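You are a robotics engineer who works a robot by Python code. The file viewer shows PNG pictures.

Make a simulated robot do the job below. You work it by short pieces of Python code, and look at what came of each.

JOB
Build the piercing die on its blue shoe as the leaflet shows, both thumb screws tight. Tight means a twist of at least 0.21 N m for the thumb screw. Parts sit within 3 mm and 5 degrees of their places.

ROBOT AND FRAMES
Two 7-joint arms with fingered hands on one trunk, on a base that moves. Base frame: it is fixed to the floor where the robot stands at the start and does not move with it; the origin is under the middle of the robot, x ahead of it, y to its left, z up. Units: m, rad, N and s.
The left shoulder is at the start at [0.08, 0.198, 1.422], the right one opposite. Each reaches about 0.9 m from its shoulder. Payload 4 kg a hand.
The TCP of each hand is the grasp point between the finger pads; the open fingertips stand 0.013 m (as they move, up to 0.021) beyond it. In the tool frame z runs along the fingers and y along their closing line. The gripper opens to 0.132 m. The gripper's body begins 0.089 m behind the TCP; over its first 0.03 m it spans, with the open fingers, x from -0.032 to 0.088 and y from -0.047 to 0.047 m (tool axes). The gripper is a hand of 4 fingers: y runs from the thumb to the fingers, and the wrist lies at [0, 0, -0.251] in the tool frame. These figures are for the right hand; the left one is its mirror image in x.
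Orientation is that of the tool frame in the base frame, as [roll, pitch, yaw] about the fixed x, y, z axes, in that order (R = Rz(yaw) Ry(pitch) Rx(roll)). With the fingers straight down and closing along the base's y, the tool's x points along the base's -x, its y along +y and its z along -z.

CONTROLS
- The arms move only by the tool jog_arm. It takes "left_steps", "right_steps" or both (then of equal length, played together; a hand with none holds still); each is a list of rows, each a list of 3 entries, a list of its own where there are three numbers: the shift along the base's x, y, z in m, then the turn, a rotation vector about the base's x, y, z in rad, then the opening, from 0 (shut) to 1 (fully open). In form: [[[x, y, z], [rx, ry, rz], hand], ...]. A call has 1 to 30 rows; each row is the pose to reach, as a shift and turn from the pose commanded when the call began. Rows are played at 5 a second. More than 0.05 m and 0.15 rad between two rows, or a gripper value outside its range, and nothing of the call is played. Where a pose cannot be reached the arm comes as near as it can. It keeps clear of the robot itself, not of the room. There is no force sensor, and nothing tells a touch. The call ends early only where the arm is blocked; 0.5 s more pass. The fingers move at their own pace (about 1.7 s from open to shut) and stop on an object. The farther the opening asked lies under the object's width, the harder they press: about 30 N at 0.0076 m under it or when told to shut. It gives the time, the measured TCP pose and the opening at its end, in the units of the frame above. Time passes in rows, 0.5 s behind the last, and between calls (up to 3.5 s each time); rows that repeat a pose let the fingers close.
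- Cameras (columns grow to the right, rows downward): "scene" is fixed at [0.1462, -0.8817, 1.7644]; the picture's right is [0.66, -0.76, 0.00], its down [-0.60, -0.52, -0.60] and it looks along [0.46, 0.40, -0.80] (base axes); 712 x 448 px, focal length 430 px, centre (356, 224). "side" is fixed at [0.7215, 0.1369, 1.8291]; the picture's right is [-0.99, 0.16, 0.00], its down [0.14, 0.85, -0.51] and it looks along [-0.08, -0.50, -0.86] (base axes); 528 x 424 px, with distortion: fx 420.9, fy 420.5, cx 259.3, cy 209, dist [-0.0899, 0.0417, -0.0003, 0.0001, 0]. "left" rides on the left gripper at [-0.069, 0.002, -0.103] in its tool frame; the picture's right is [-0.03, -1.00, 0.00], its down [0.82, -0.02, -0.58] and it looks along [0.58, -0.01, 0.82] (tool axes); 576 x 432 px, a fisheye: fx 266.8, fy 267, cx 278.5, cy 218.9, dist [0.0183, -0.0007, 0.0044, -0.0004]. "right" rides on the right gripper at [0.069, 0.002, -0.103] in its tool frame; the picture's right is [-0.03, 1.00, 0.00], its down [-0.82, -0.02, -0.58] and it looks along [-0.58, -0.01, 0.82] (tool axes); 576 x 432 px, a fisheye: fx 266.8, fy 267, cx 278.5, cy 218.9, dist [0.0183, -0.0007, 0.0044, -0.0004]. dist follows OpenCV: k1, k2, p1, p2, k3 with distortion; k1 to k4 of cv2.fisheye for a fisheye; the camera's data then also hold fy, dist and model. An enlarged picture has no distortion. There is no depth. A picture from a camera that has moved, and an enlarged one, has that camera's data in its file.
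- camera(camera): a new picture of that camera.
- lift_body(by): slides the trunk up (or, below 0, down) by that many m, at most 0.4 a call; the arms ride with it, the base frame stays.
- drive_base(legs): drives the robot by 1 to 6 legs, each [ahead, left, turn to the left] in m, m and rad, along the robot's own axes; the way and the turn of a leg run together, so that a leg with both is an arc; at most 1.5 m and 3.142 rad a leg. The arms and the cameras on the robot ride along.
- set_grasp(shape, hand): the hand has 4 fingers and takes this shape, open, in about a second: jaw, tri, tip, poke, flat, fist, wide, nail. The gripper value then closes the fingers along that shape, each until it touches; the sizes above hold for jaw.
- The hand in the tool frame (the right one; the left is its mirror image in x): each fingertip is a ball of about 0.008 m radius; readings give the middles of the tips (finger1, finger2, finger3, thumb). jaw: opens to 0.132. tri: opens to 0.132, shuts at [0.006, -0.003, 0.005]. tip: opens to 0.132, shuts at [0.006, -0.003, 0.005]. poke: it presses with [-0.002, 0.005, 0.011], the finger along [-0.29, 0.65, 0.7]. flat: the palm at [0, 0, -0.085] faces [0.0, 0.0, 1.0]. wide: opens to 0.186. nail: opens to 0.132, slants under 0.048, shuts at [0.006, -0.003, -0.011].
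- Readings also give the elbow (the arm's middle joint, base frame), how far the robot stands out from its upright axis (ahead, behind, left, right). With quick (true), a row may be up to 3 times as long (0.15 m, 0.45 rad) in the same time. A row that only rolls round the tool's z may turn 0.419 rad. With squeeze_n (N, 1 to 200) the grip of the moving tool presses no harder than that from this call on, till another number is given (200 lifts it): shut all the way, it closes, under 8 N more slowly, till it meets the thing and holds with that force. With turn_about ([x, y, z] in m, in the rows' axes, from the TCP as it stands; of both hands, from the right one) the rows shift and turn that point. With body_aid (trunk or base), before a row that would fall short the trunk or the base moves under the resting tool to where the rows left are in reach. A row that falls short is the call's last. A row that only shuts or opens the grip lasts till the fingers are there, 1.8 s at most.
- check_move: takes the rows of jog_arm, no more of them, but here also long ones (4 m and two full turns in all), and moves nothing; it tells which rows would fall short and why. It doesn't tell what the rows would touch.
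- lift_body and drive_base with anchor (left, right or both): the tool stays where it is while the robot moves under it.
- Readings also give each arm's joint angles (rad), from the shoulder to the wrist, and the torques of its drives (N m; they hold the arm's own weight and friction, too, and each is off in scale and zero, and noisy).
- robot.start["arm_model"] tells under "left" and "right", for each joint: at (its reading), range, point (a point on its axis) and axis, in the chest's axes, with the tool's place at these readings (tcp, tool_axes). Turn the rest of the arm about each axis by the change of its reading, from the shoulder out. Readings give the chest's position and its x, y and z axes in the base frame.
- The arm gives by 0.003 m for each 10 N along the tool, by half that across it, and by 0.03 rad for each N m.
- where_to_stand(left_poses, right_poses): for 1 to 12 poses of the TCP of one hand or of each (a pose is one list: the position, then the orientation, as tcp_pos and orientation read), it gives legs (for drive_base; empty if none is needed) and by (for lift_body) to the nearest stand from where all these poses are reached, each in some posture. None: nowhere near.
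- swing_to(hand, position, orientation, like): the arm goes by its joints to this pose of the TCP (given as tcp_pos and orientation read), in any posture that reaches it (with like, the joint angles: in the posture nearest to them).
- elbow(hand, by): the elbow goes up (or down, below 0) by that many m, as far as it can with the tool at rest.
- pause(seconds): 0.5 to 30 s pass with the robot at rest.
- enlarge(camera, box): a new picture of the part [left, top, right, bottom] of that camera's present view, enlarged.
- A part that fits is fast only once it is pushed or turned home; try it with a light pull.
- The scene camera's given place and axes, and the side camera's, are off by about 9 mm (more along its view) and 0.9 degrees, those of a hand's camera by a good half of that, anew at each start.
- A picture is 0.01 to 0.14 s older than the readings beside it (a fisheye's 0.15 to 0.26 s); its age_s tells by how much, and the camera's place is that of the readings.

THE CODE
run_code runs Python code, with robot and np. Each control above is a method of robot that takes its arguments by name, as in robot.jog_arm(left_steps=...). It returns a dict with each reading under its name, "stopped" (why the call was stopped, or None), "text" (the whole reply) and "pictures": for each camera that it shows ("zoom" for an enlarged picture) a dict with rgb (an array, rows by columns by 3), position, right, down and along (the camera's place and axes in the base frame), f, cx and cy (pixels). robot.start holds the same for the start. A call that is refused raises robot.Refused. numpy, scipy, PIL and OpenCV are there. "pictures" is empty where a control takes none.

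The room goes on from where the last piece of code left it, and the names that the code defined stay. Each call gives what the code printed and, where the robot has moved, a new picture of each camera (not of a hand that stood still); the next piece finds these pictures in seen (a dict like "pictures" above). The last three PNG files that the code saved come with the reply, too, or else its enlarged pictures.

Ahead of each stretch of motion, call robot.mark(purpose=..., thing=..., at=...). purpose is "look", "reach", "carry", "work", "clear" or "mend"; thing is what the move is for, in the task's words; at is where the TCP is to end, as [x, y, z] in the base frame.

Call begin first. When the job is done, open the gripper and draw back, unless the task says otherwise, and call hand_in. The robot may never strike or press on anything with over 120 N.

Request:
begin()

```text
The code runs in /workdir/runs/start0.
time: 0.0
left_tcp_pos: [0.3845, 0.0514, 1.0312]
left_orientation: [3.141, -0.002, -3.141]
left_opening: 0.1319
left_shape: jaw
left_fingertips: [[-0.0183, 0.0741, 0.0042], [0.0176, 0.0736, 0.0041], [0.018, -0.0734, 0.0055], [-0.0183, -0.0736, 0.0049]]
left_joint angles: [-0.449, -0.572, 1.304, 1.299, 1.944, 2.756, -2.32]
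left_joint torques: [2.44, 4.32, 11.49, 5.65, -0.21, 0.06, 0.01]
left_elbow: [0.1231, 0.1775, 1.1793]
right_tcp_pos: [0.3517, -0.3426, 1.0325]
right_orientation: [-3.141, 0.0, 3.14]
right_opening: 0.1317
right_shape: jaw
right_fingertips: [[0.0178, 0.0739, 0.0051], [-0.0185, 0.074, 0.0048], [-0.0174, -0.0745, 0.0047], [0.0179, -0.0739, 0.0052]]
right_joint angles: [0.489, -0.724, 1.353, 1.4, 1.958, 2.74, -0.101]
right_joint torques: [-1.26, 6.46, 13.37, 4.38, 0.06, 0.17, 0.17]
right_elbow: [0.0927, -0.2028, 1.1808]
trunk travel left (down, up): [-0.832, 0.008]
robot x, y, heading: [-0.0021, 0.0023, 0.002]
stands out: [0.48, 0.275, 0.312, 0.425]
chest position: [0.0018, -0.0004, 1.4217]
chest axes: [[1.0, 0.0, -0.0011], [0.0, 1.0, 0.0005], [0.0011, -0.0005, 1.0]]
at 0 s; pictures: scene, right, left, side
```

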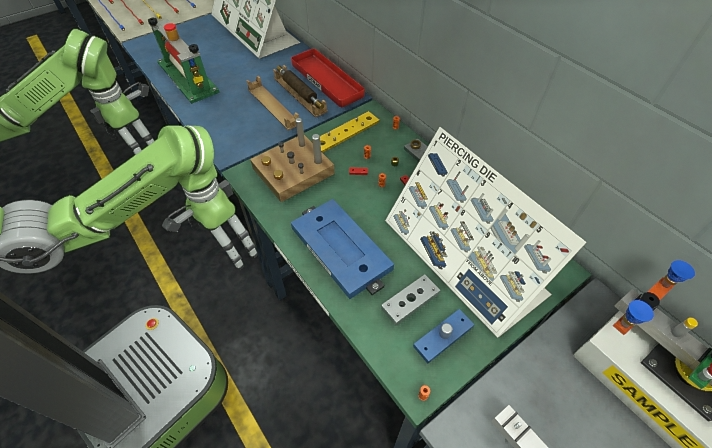

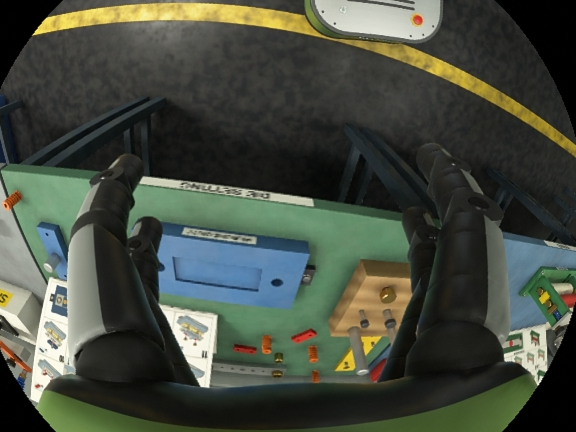

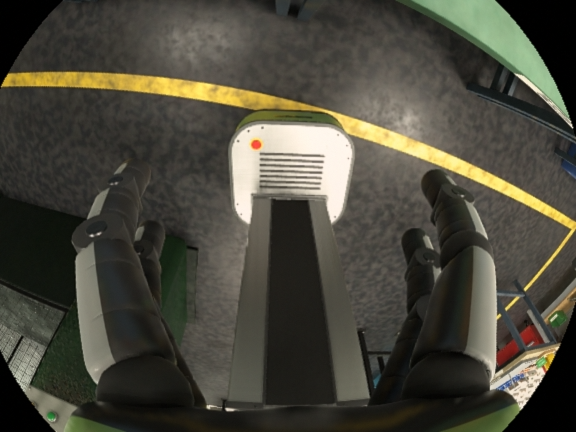

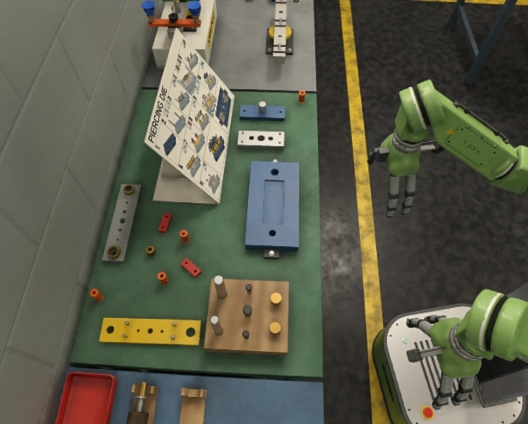

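```python
from PIL import Image
import cv2
def save(p,name):
    Image.fromarray(p['rgb']).save(name)
print(robot.start.keys())
print(robot.start['arm_model'])
r=robot.enlarge(camera='scene',box=[380,120,595,340]); save(r['pictures']['zoom'],'leaf.png')
print({k:v for k,v in r['pictures']['zoom'].items() if k!='rgb'}, r['pictures']['zoom']['rgb'].shape)
```

```text
dict_keys(['stopped', 'text', 'time', 'left_tcp_pos', 'left_orientation', 'left_opening', 'left_shape', 'left_fingertips', 'left_joint angles', 'left_joint torques', 'left_elbow', 'right_tcp_pos', 'right_orientation', 'right_opening', 'right_shape', 'right_fingertips', 'right_joint angles', 'right_joint torques', 'right_elbow', 'trunk travel left (down, up)', 'robot x, y, heading', 'stands out', 'chest position', 'chest axes', 'pictures', 'arm_model'])
{'left': {'at': [-0.4482, -0.57177, 1.30428, 1.2987, 1.94377, 2.755, -2.32042], 'range': [[-1.8675, 1.8675], [-1.15192, 2.16421], [-0.45379, 1.65806], [0.03491, 2.56563], [-2.86234, 2.86234], [-2.86234, 2.86234], [-3.00197, 3.00197]], 'point': [[0.0783, 0.1983, 0.1002], [0.0784, 0.1983, 0.0001], [-0.0033, 0.2376, -0.1412], [0.1221, 0.1772, -0.2418], [0.2154, 0.1324, -0.2306], [0.3828, 0.0519, -0.1382], [0.3829, 0.0519, -0.2082]], 'axis': [[-0.0011, 0.0005, 1.0], [-0.4333, -0.9012, 0.0], [-0.4333, -0.9012, 0.0], [-0.4333, -0.9012, 0.0], [-0.8069, 0.388, -0.4454], [-0.5905, 0.6341, 0.4992], [-0.0011, 0.0005, 1.0]], 'slides': [False, False, False, False, False, False, False], 'tcp': [0.3831, 0.0518, -0.3895], 'tool_axes': [[-1.0, 0.0, -0.0011], [0.0, 1.0, -0.0005], [0.0011, -0.0005, -1.0]]}, 'right': {'at': [0.48852, -0.72484, 1.35193, 1.39975, 1.95791, 2.73964, -0.1014], 'range': [[-1.8675, 1.8675], [-1.15192, 2.16421], [-0.45379, 1.65806], [0.03491, 2.56563], [-2.86234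, 2.86234], [-2.86234, 2.86234], [-3.00197, 3.00197]], 'point': [[0.0783, -0.1968, 0.1004], [0.0784, -0.1968, 0.0003], [-0.0198, -0.1446, -0.1255], [0.0931, -0.2046, -0.2402], [0.1846, -0.2532, -0.2294], [0.3489, -0.3406, -0.1378], [0.3491, -0.3406, -0.2078]], 'axis': [[0.0011, -0.0005, -1.0], [-0.4693, -0.883, -0.0001], [-0.4693, -0.883, -0.0001], [-0.4693, -0.883, -0.0001], [0.7923, -0.4211, 0.4415], [0.8623, -0.0881, -0.4986], [0.0018, -0.0005, -1.0]], 'slides': [False, False, False, False, False, False, False], 'tcp': [0.3494, -0.3407, -0.3892], 'tool_axes': [[-1.0, 0.0001, -0.0018], [0.0001, 1.0, -0.0005], [0.0018, -0.0005, -1.0]]}}
{'position': array([ 0.1462, -0.8817,  1.7644]), 'right': array([ 0.6554, -0.7553,  0.    ]), 'down': array([-0.6016, -0.522 , -0.6047]), 'along': array([ 0.4567,  0.3963, -0.7964]), 'f': 876.4, 'cx': 88.2, 'cy': 211.8, 'age_s': 0.084} (448, 712, 3)
at 0 s; pictures: leaf.png
```

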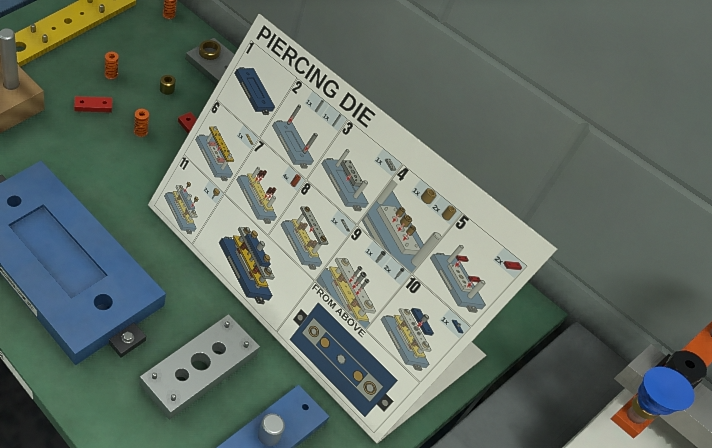

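```python
def mosaic(camera,box,scale=6,tile=(118,74)):
    # stitch enlarged tiles on an undistorted virtual picture
    l,t,r_,b=box
    tiles=[]
    for y in np.arange(t,b,tile[1]-6):
        for x in np.arange(l,r_,tile[0]-6):
            z=robot.enlarge(camera=camera,box=[int(x),int(y),int(x+tile[0]),int(y+tile[1])])['pictures']['zoom']
            tiles.append(z)
    return tiles
tiles=mosaic('scene',[380,120,600,340])
for z in tiles: print(z['f'],z['cx'],z['cy'],z['along'],z['rgb'].shape)
```

```text
2596.8 -144.8 628.3 [ 0.4567  0.3963 -0.7964] (448, 712, 3)
2596.8 -820.6 628.3 [ 0.4567  0.3963 -0.7964] (448, 712, 3)
2596.8 -144.8 218.0 [ 0.4567  0.3963 -0.7964] (448, 712, 3)
2596.8 -820.6 218.0 [ 0.4567  0.3963 -0.7964] (448, 712, 3)
2596.8 -144.8 -192.3 [ 0.4567  0.3963 -0.7964] (448, 712, 3)
2596.8 -820.6 -192.3 [ 0.4567  0.3963 -0.7964] (448, 712, 3)
2596.8 -144.8 -602.6 [ 0.4567  0.3963 -0.7964] (448, 712, 3)
2596.8 -820.6 -602.6 [ 0.4567  0.3963 -0.7964] (448, 712, 3)
at 0 s; pictures: 008_zoom.png, 009_zoom.png, 010_zoom.png
```

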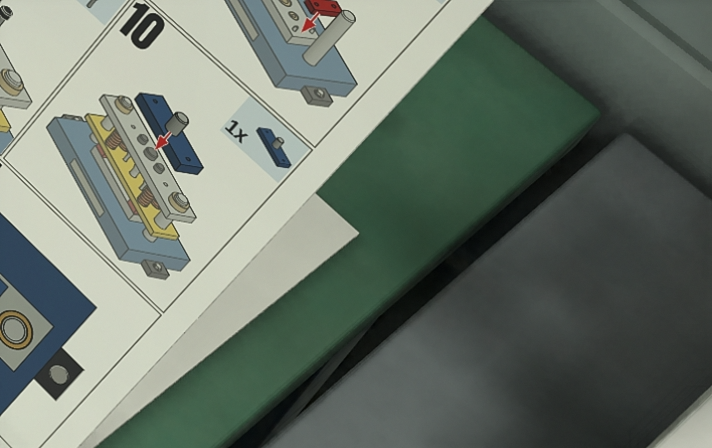

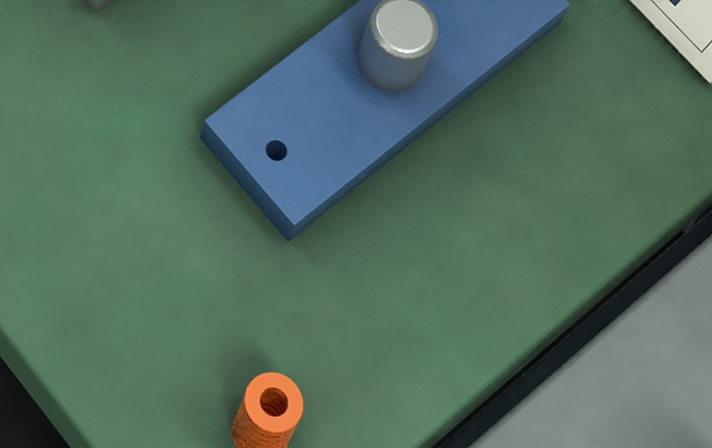

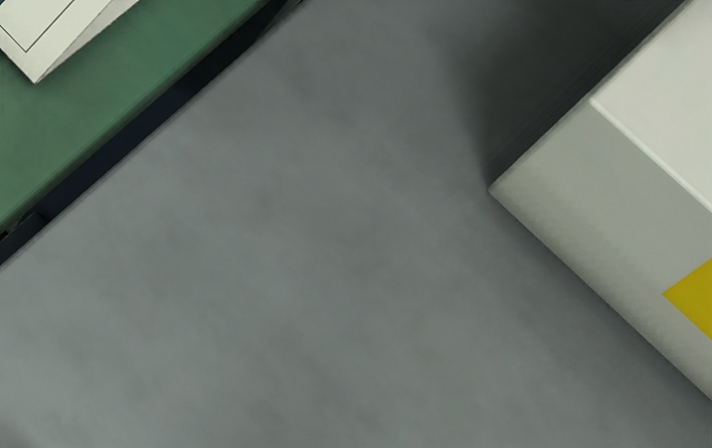

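```python
def stitch(tiles):
    x0=min(-z['cx'] for z in tiles); y0=min(-z['cy'] for z in tiles)
    x1=max(-z['cx']+z['rgb'].shape[1] for z in tiles); y1=max(-z['cy']+z['rgb'].shape[0] for z in tiles)
    im=np.zeros((int(y1-y0)+2,int(x1-x0)+2,3),np.uint8)
    for z in tiles:
        ox=int(round(-z['cx']-x0)); oy=int(round(-z['cy']-y0)); h,w=z['rgb'].shape[:2]
        im[oy:oy+h,ox:ox+w]=z['rgb']
    d=dict(tiles[0]); d['rgb']=im; d['cx']=-x0; d['cy']=-y0
    return d
M=stitch(tiles); save(M,'leafM.png'); print(M['rgb'].shape,M['cx'],M['cy'])
# corners from first zoom: f 876.4 cx 88.2 cy 211.8
c=np.array([[260,14],[557,249],[378,442],[149,205]],float)
c=(c-[88.2,211.8])/876.4*M['f']+[M['cx'],M['cy']]
H=cv2.getPerspectiveTransform(c.astype(np.float32),np.float32([[0,0],[2100,0],[2100,1500],[0,1500]]))
LR=cv2.warpPerspective(M['rgb'],H,(2100,1500),flags=cv2.INTER_CUBIC)
Image.fromarray(LR).save('leafR.png')
```

```text
(1680, 1389, 3) -144.8 628.3
at 0 s; pictures: leafM.png
```

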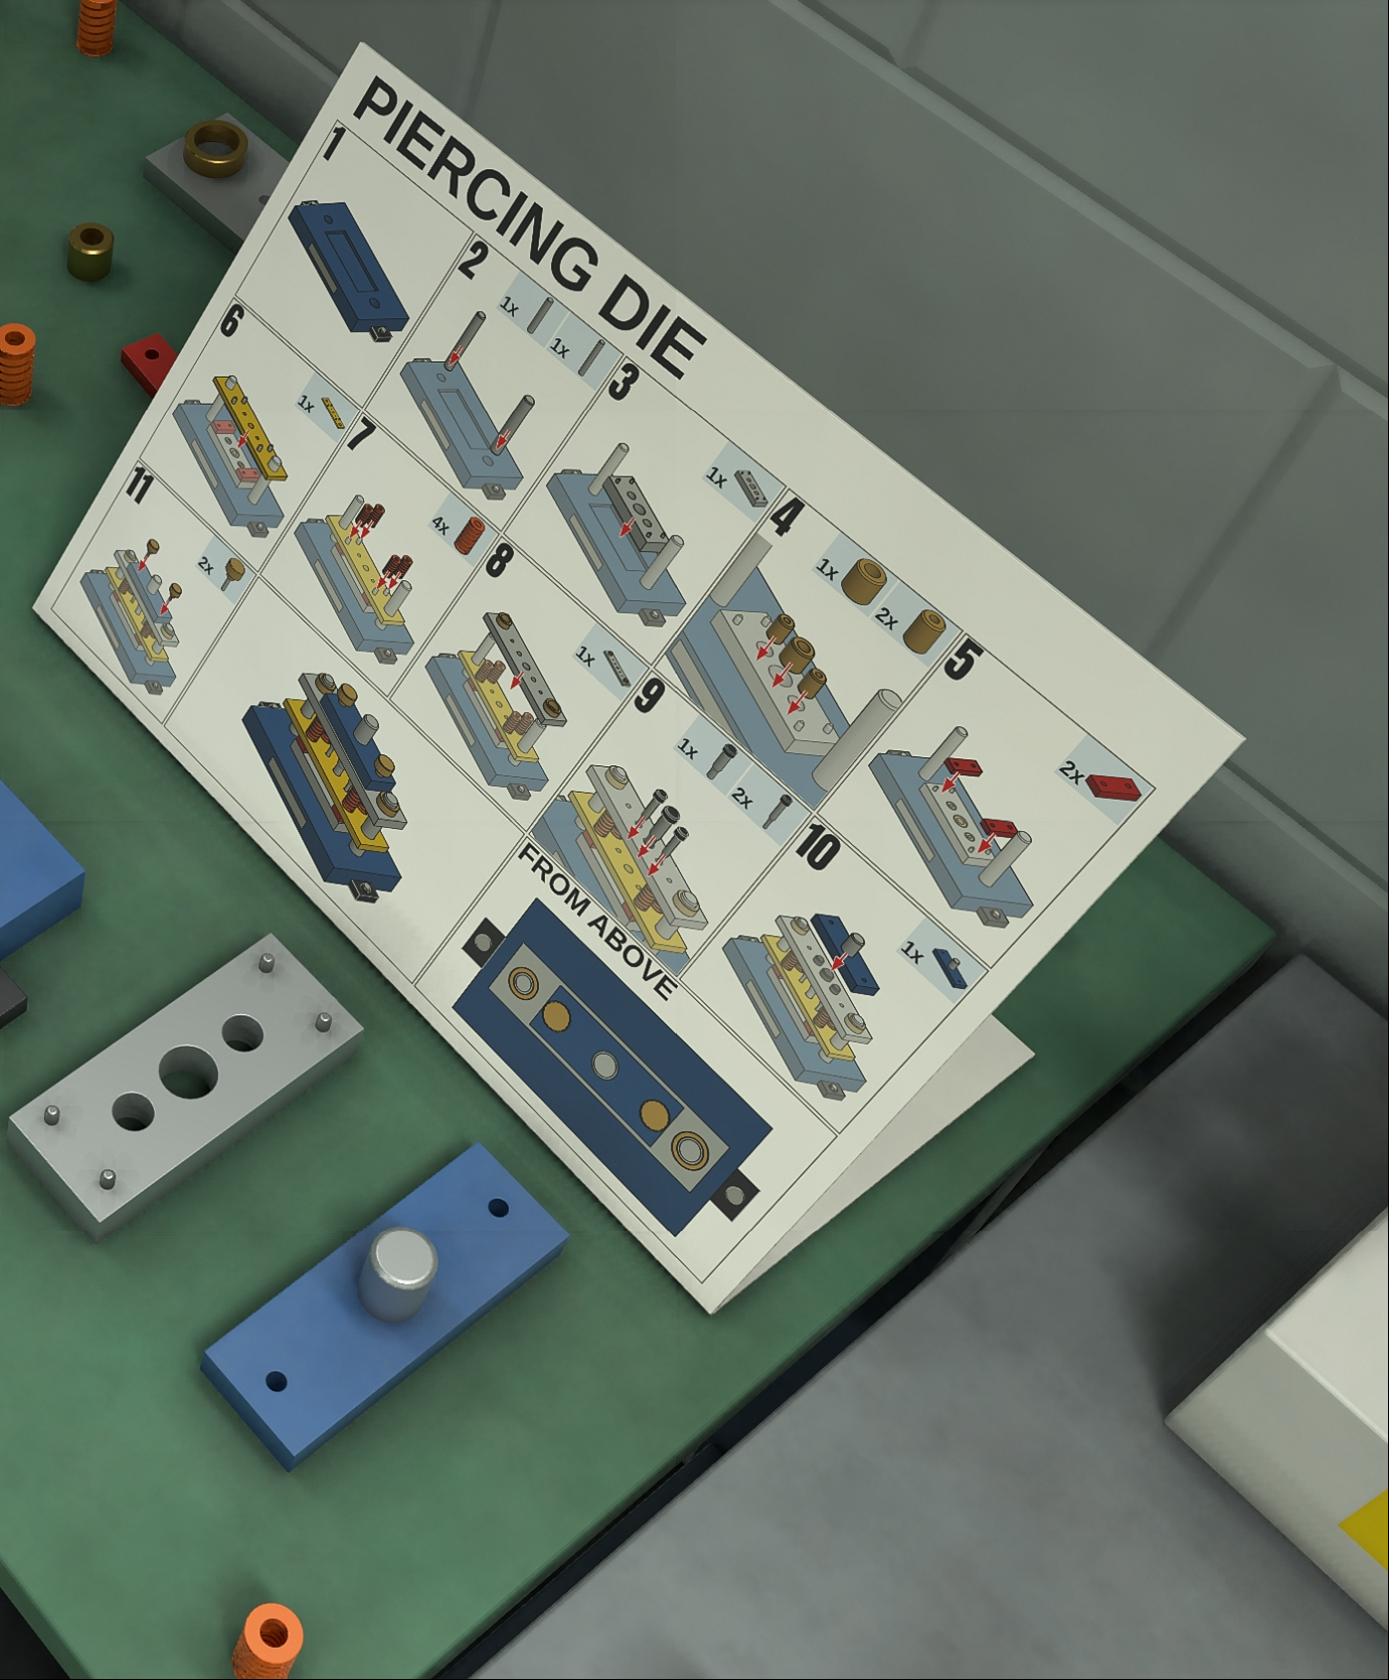

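View /workdir/runs/start0/leafR.png

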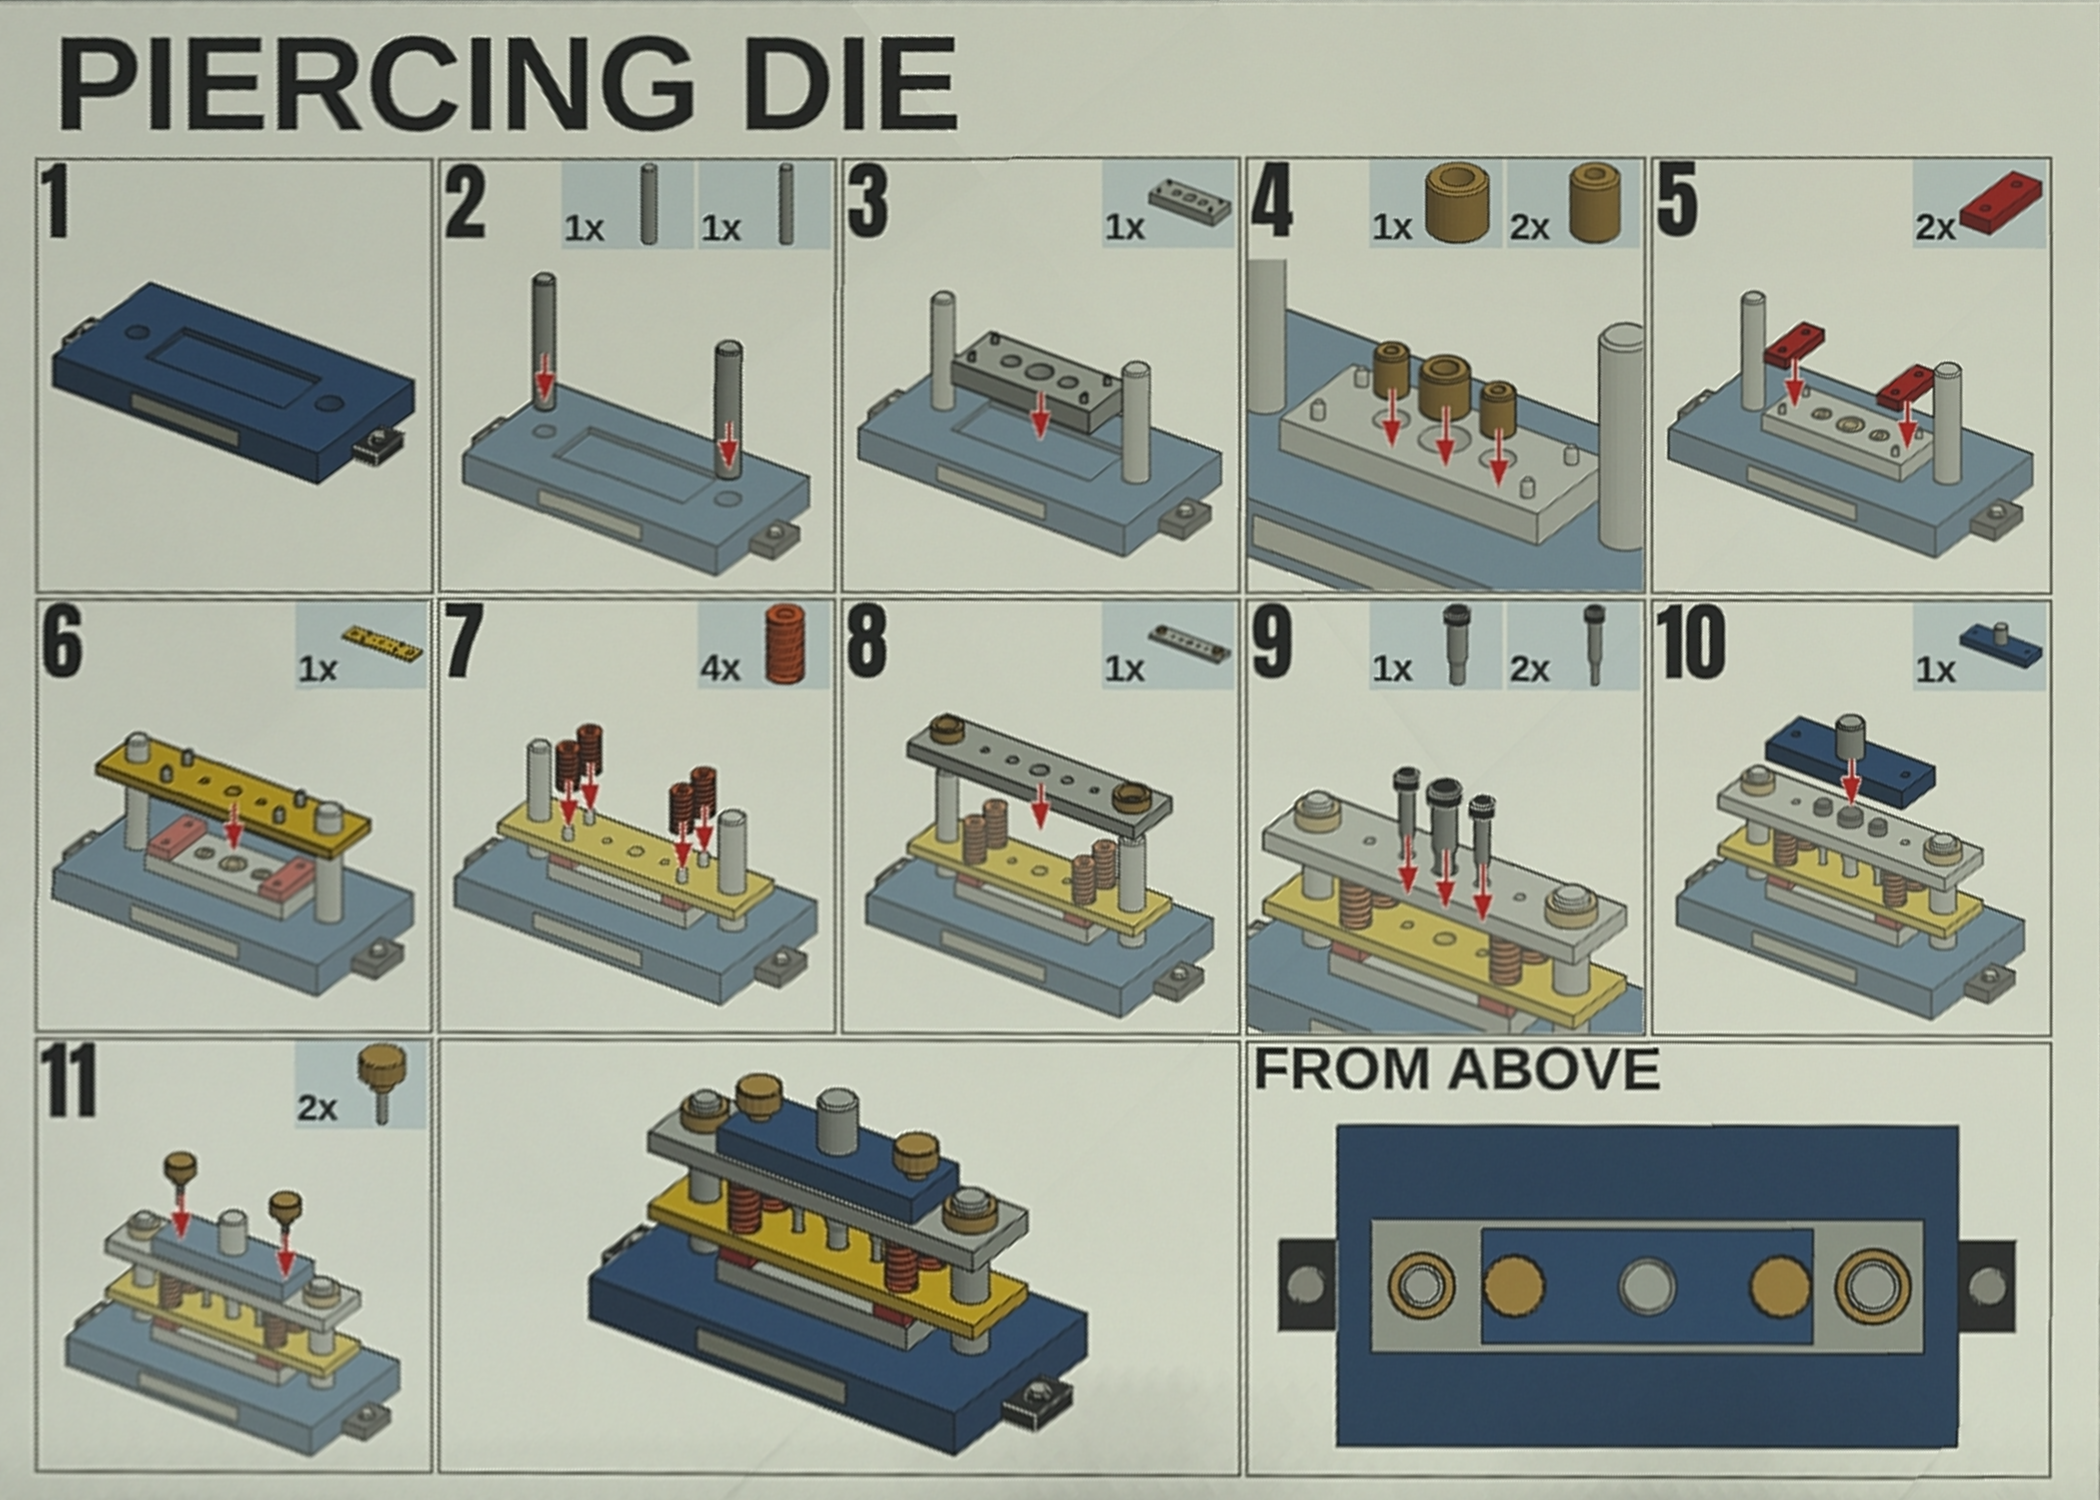

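```python
S1=stitch(mosaic('scene',[240,95,440,300])); save(S1,'S1.png')
print(S1['rgb'].shape,S1['cx'],S1['cy'],S1['f'])
```

```text
(1680, 1389, 3) 699.9 779.1 2596.8
at 0 s; pictures: S1.png
```

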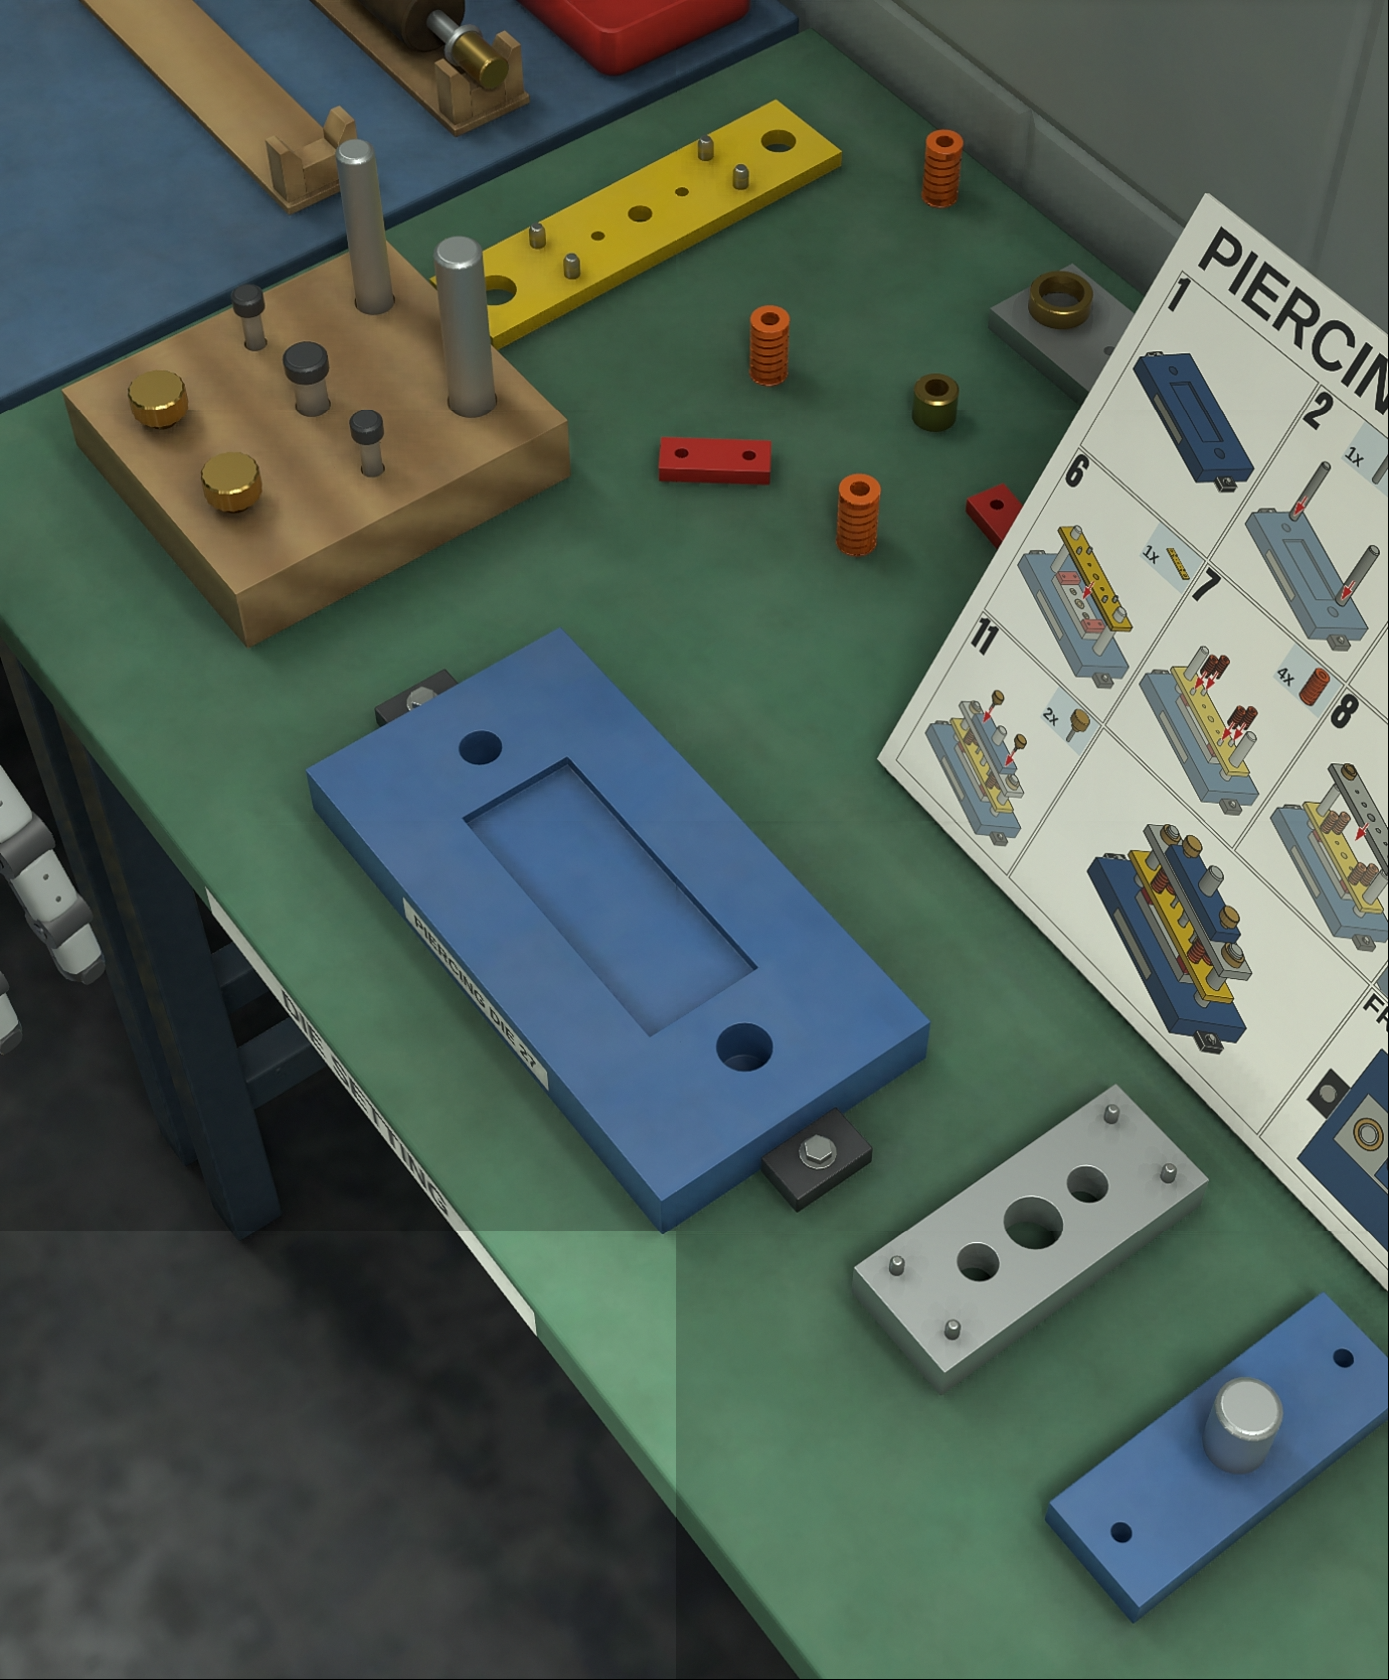

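```python
tl=mosaic('side',[65,75,325,375],tile=(88,70))
print([round(z['f'],1) for z in tl]); print([z['along'] for z in tl[:3]])
print([(z['cx'],z['cy']) for z in tl])
```

```text
[2409.7, 2479.4, 2501.2, 2460.4, 2432.5, 2496.3, 2515.8, 2481.8, 2432.5, 2498.7, 2515.8, 2481.8, 2409.7, 2481.8, 2501.2, 2460.4, 2385.2, 2426.1, 2454.9, 2414.8]
[array([-0.0806, -0.4997, -0.8624]), array([-0.0806, -0.4997, -0.8624]), array([-0.0806, -0.4997, -0.8624])]
[(1141.0, 790.9), (671.5, 802.5), (181.7, 805.9), (-303.3, 799.2), (1145.8, 418.9), (672.0, 422.1), (181.7, 422.6), (-305.4, 421.3), (1145.8, 40.8), (672.1, 38.5), (181.7, 38.3), (-305.4, 39.1), (1141.0, -331.5), (671.7, -342.3), (181.7, -344.9), (-303.3, -339.1), (1138.2, -701.3), (665.7, -709.5), (182.2, -718.0), (-296.9, -707.3)]
at 0 s; pictures: 036_zoom.png, 037_zoom.png, 038_zoom.png
```

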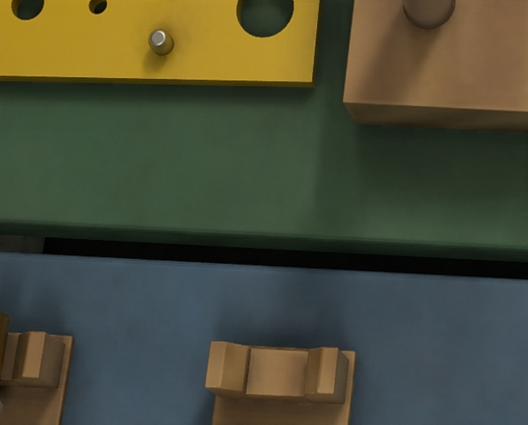

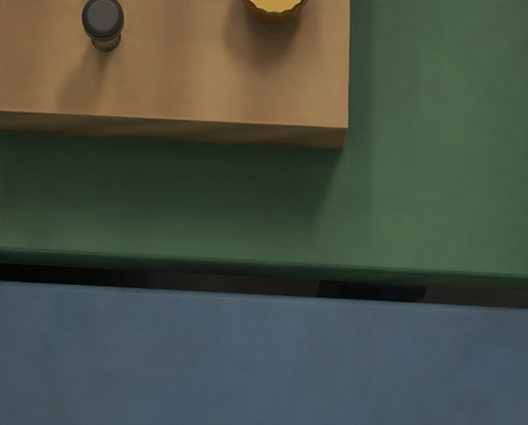

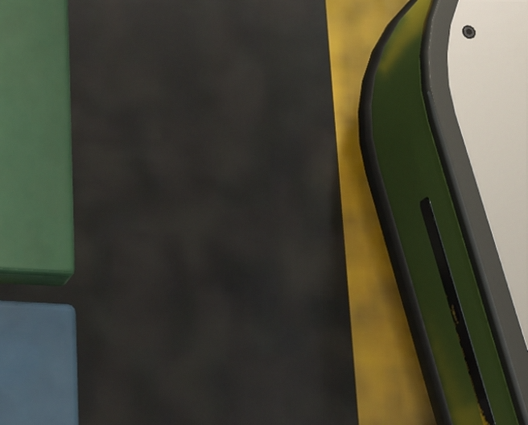

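```python
def stitch(tiles,f=None):
    if f is None: f=float(np.median([z['f'] for z in tiles]))
    x0=min(-z['cx']/z['f'] for z in tiles)*f; y0=min(-z['cy']/z['f'] for z in tiles)*f
    x1=max((-z['cx']+z['rgb'].shape[1])/z['f'] for z in tiles)*f; y1=max((-z['cy']+z['rgb'].shape[0])/z['f'] for z in tiles)*f
    W,Hh=int(x1-x0)+1,int(y1-y0)+1
    im=np.zeros((Hh,W,3),np.uint8)
    for z in tiles:
        s=f/z['f']
        A=np.array([[s,0,-z['cx']*s-x0],[0,s,-z['cy']*s-y0]])
        w=cv2.warpAffine(z['rgb'],A,(W,Hh),flags=cv2.INTER_LINEAR)
        m=cv2.warpAffine(np.full(z['rgb'].shape[:2],255,np.uint8),A,(W,Hh))>254
        im[m]=w[m]
    d=dict(tiles[0]); d['rgb']=im; d['cx']=-x0; d['cy']=-y0; d['f']=f
    return d
D1=stitch(tl); save(D1,'D1.png'); print(D1['rgb'].shape,D1['cx'],D1['cy'],D1['f'])
```

```text
(1977, 2023, 3) 1178.6182206942815 810.6585508569532 2469.9
at 0 s; pictures: none, as the robot has not moved
```

View /workdir/runs/start0/D1.png

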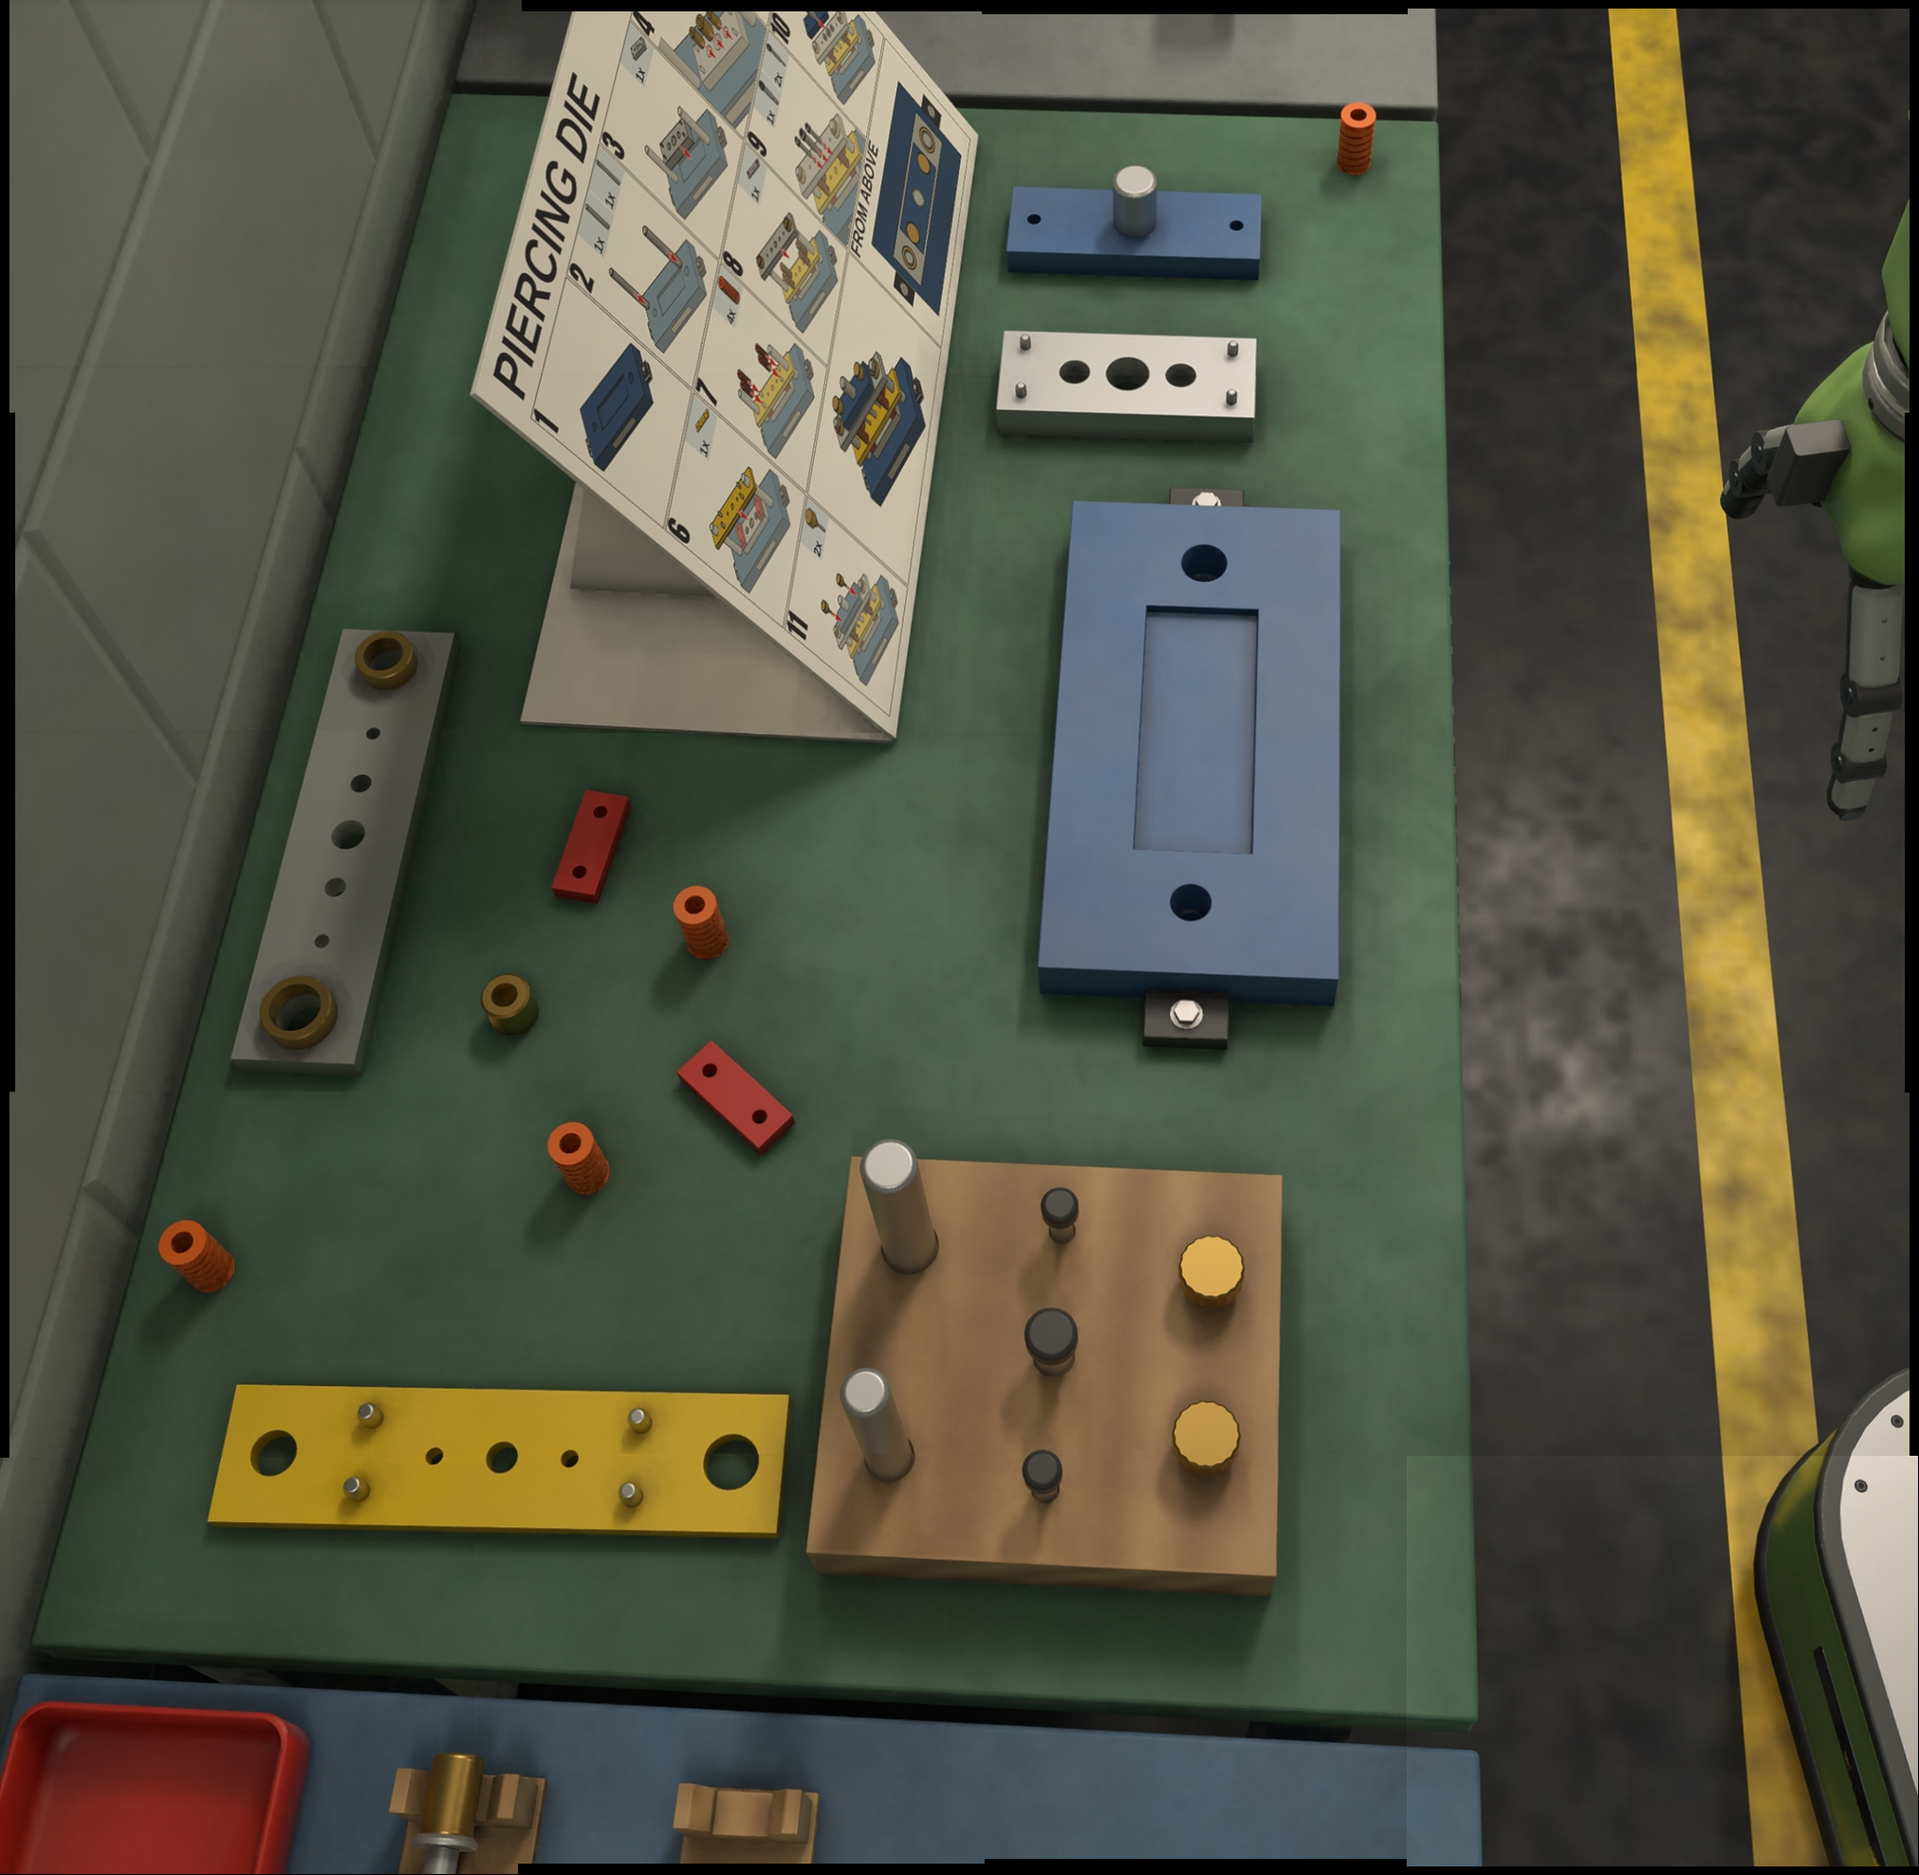

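```python
z=robot.enlarge(camera='right',box=[150,260,390,400])['pictures']['zoom']; save(z,'a.png')
z=robot.enlarge(camera='right',box=[0,150,200,420])['pictures']['zoom']; save(z,'b.png')
z=robot.enlarge(camera='scene',box=[380,260,620,440])['pictures']['zoom']; save(z,'c.png')
```

```text
at 0 s; pictures: a.png, b.png, c.png
```

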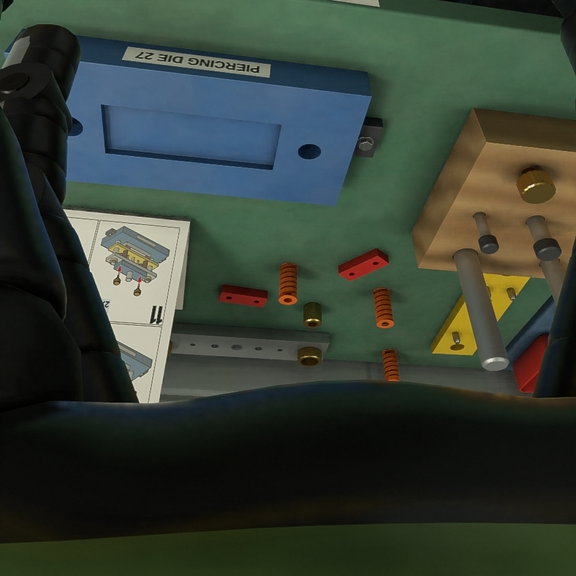

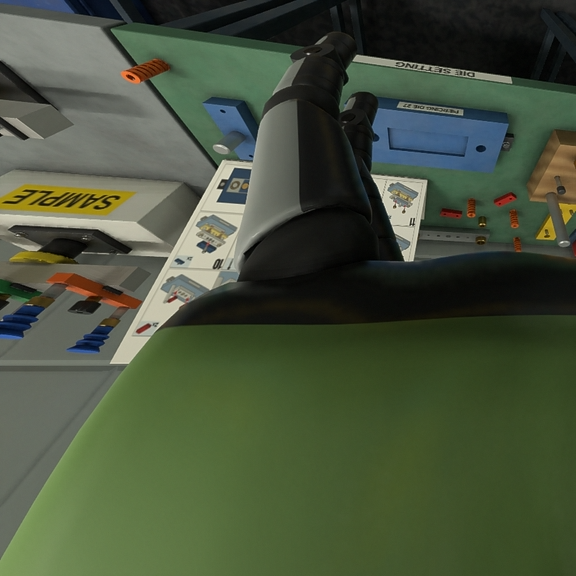

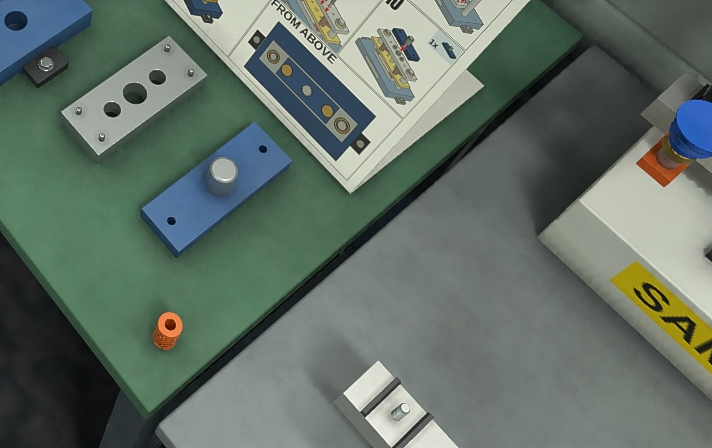

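```python
z=robot.enlarge(camera='side',box=[232,118,292,160])['pictures']['zoom']; save(z,'a.png')
z=robot.enlarge(camera='side',box=[120,20,250,130])['pictures']['zoom']; save(z,'b.png')
z=robot.enlarge(camera='scene',box=[130,0,410,170])['pictures']['zoom']; save(z,'c.png')
```

```text
at 0 s; pictures: a.png, b.png, c.png
```

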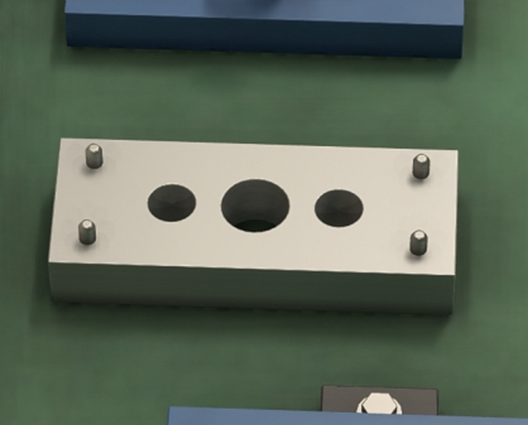

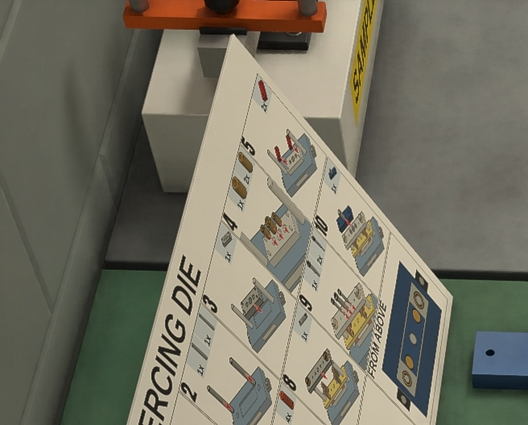

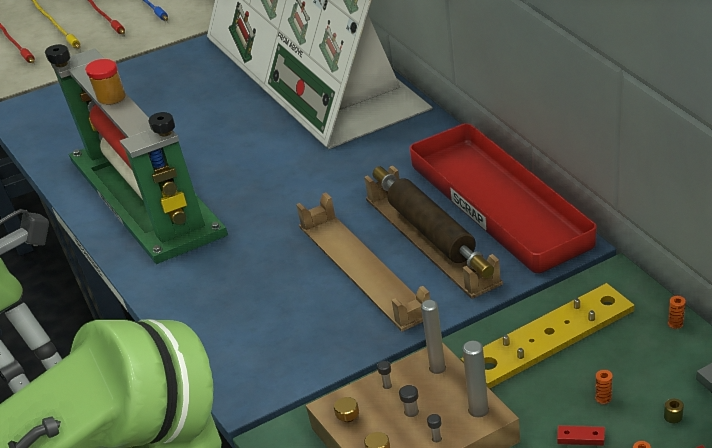

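```python
np.set_printoptions(precision=4,suppress=True,linewidth=150)
from scipy.spatial.transform import Rotation as Rot
from scipy.optimize import least_squares
def ray(p,uv):
    d=np.array(p['along'])+np.array(p['right'])*(uv[0]-p['cx'])/p['f']+np.array(p['down'])*(uv[1]-p['cy'])/p['f']
    return np.array(p['position']),d/np.linalg.norm(d)
def tri(rays):
    A=np.zeros((3,3));b=np.zeros(3)
    for o,d in rays:
        P=np.eye(3)-np.outer(d,d);A+=P;b+=P@o
    X=np.linalg.solve(A,b)
    return X,[np.linalg.norm(np.cross(X-o,d)) for o,d in rays]
def onz(p,uv,z):
    o,d=ray(p,uv); return o+d*(z-o[2])/d[2]
def proj(p,X):
    v=np.array(X)-p['position']; z=v@p['along']
    return np.stack([v@p['right']/z*p['f']+p['cx'],v@p['down']/z*p['f']+p['cy']],-1)
k=2023/1948
corr={'shoeNL':((307,771),(1359,994)),'shoeFL':((561,628),(1054,982)),'shoeFR':((930,1023),(1089,509)),'shoeNR':((662,1202),(1360,518)),
'holeL':((480,747),(1208,916)),'holeR':((744,1047),(1222,571)),'pilThick':((459,251),(902,1182)),'pilThin':((355,152),(878,1411)),
'spr1':((859,489),(705,918)),'spr2':((770,319),(579,1160)),'spr3':((944,141),(185,1261)),'bush':((936,387),(512,1010)),
'dieC':((1033,1222),(1144,379)),'shank':((1249,1406),(1152,183)),'yelC':((640,213),(509,1479)),'screw1':((231,474),(1230,1286)),'screw2':((157,392),(1225,1456)),
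'leafTL':((1206,194),(479,400)),'leafBL':((879,759),(908,749)),'punchBig':((305,357),(1067,1353)),'gbushBig':((1060,291),(301,1024))}
for n,(a,b) in corr.items():
    X,e=tri([ray(S1,a),ray(D1,np.array(b)*k)]); print(n,X,np.round(e[0],4))
```

```text
shoeNL [ 0.5519 -0.2992  0.8625] 0.0025
shoeFL [ 0.6855 -0.3271  0.8618] 0.0022
shoeFR [ 0.6296 -0.5848  0.8623] 0.0011
shoeNR [ 0.4963 -0.5566  0.8637] 0.0015
holeL [ 0.6113 -0.3479  0.8632] 0.0018
holeR [ 0.5705 -0.5355  0.8638] 0.0013
pilThick [ 0.7588 -0.2025  0.9661] 0.0018
pilThin [ 0.777  -0.1164  0.9656] 0.0016
spr1 [ 0.8368 -0.38    0.8697] 0.0017
spr2 [ 0.8985 -0.2727  0.8691] 0.0021
spr3 [ 1.0638 -0.2543  0.8689] 0.0026
bush [ 0.928  -0.3562  0.8537] 0.0021
dieC [ 0.5876 -0.6689  0.8562] 0.001
shank [ 0.5652 -0.7782  0.8854] 0.0008
yelC [ 0.9381 -0.1492  0.8423] 0.0026
screw1 [ 0.6359 -0.1662  0.892 ] 0.0025
screw2 [ 0.6501 -0.0992  0.8912] 0.0025
leafTL [ 0.8822 -0.5068  1.0895] 0.0001
leafBL [ 0.7367 -0.4737  0.8384] 0.0019
punchBig [ 0.7051 -0.1458  0.9034] 0.0021
gbushBig [ 1.0213 -0.3632  0.8568] 0.0027
at 0 s; pictures: none, as the robot has not moved
```

```python
th=np.radians(-12.3)
U=np.array([np.cos(th),np.sin(th),0]); V=np.array([-np.sin(th),np.cos(th),0])
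C0=np.array([0.591,-0.4417,0])
def ortho(p,z,ur=(-0.15,0.55),vr=(-0.5,0.5),res=0.001,C=None):
    C=C0 if C is None else C
    us=np.arange(ur[1],ur[0],-res); vs=np.arange(vr[1],vr[0],-res)
    uu,vv=np.meshgrid(us,vs,indexing='ij')
    X=C*[1,1,0]+uu[...,None]*U+vv[...,None]*V+np.array([0,0,z])
    q=proj(p,X).astype(np.float32)
    return cv2.remap(p['rgb'],q[...,0],q[...,1],cv2.INTER_LINEAR)
SA=stitch(mosaic('scene',[210,90,610,430])); DA=stitch(mosaic('side',[60,20,330,385],tile=(88,70)))
o=np.vstack([ortho(SA,0.836),ortho(DA,0.836)])
Image.fromarray(o).save('a.png')
```

```text
at 0 s; pictures: a.png
```

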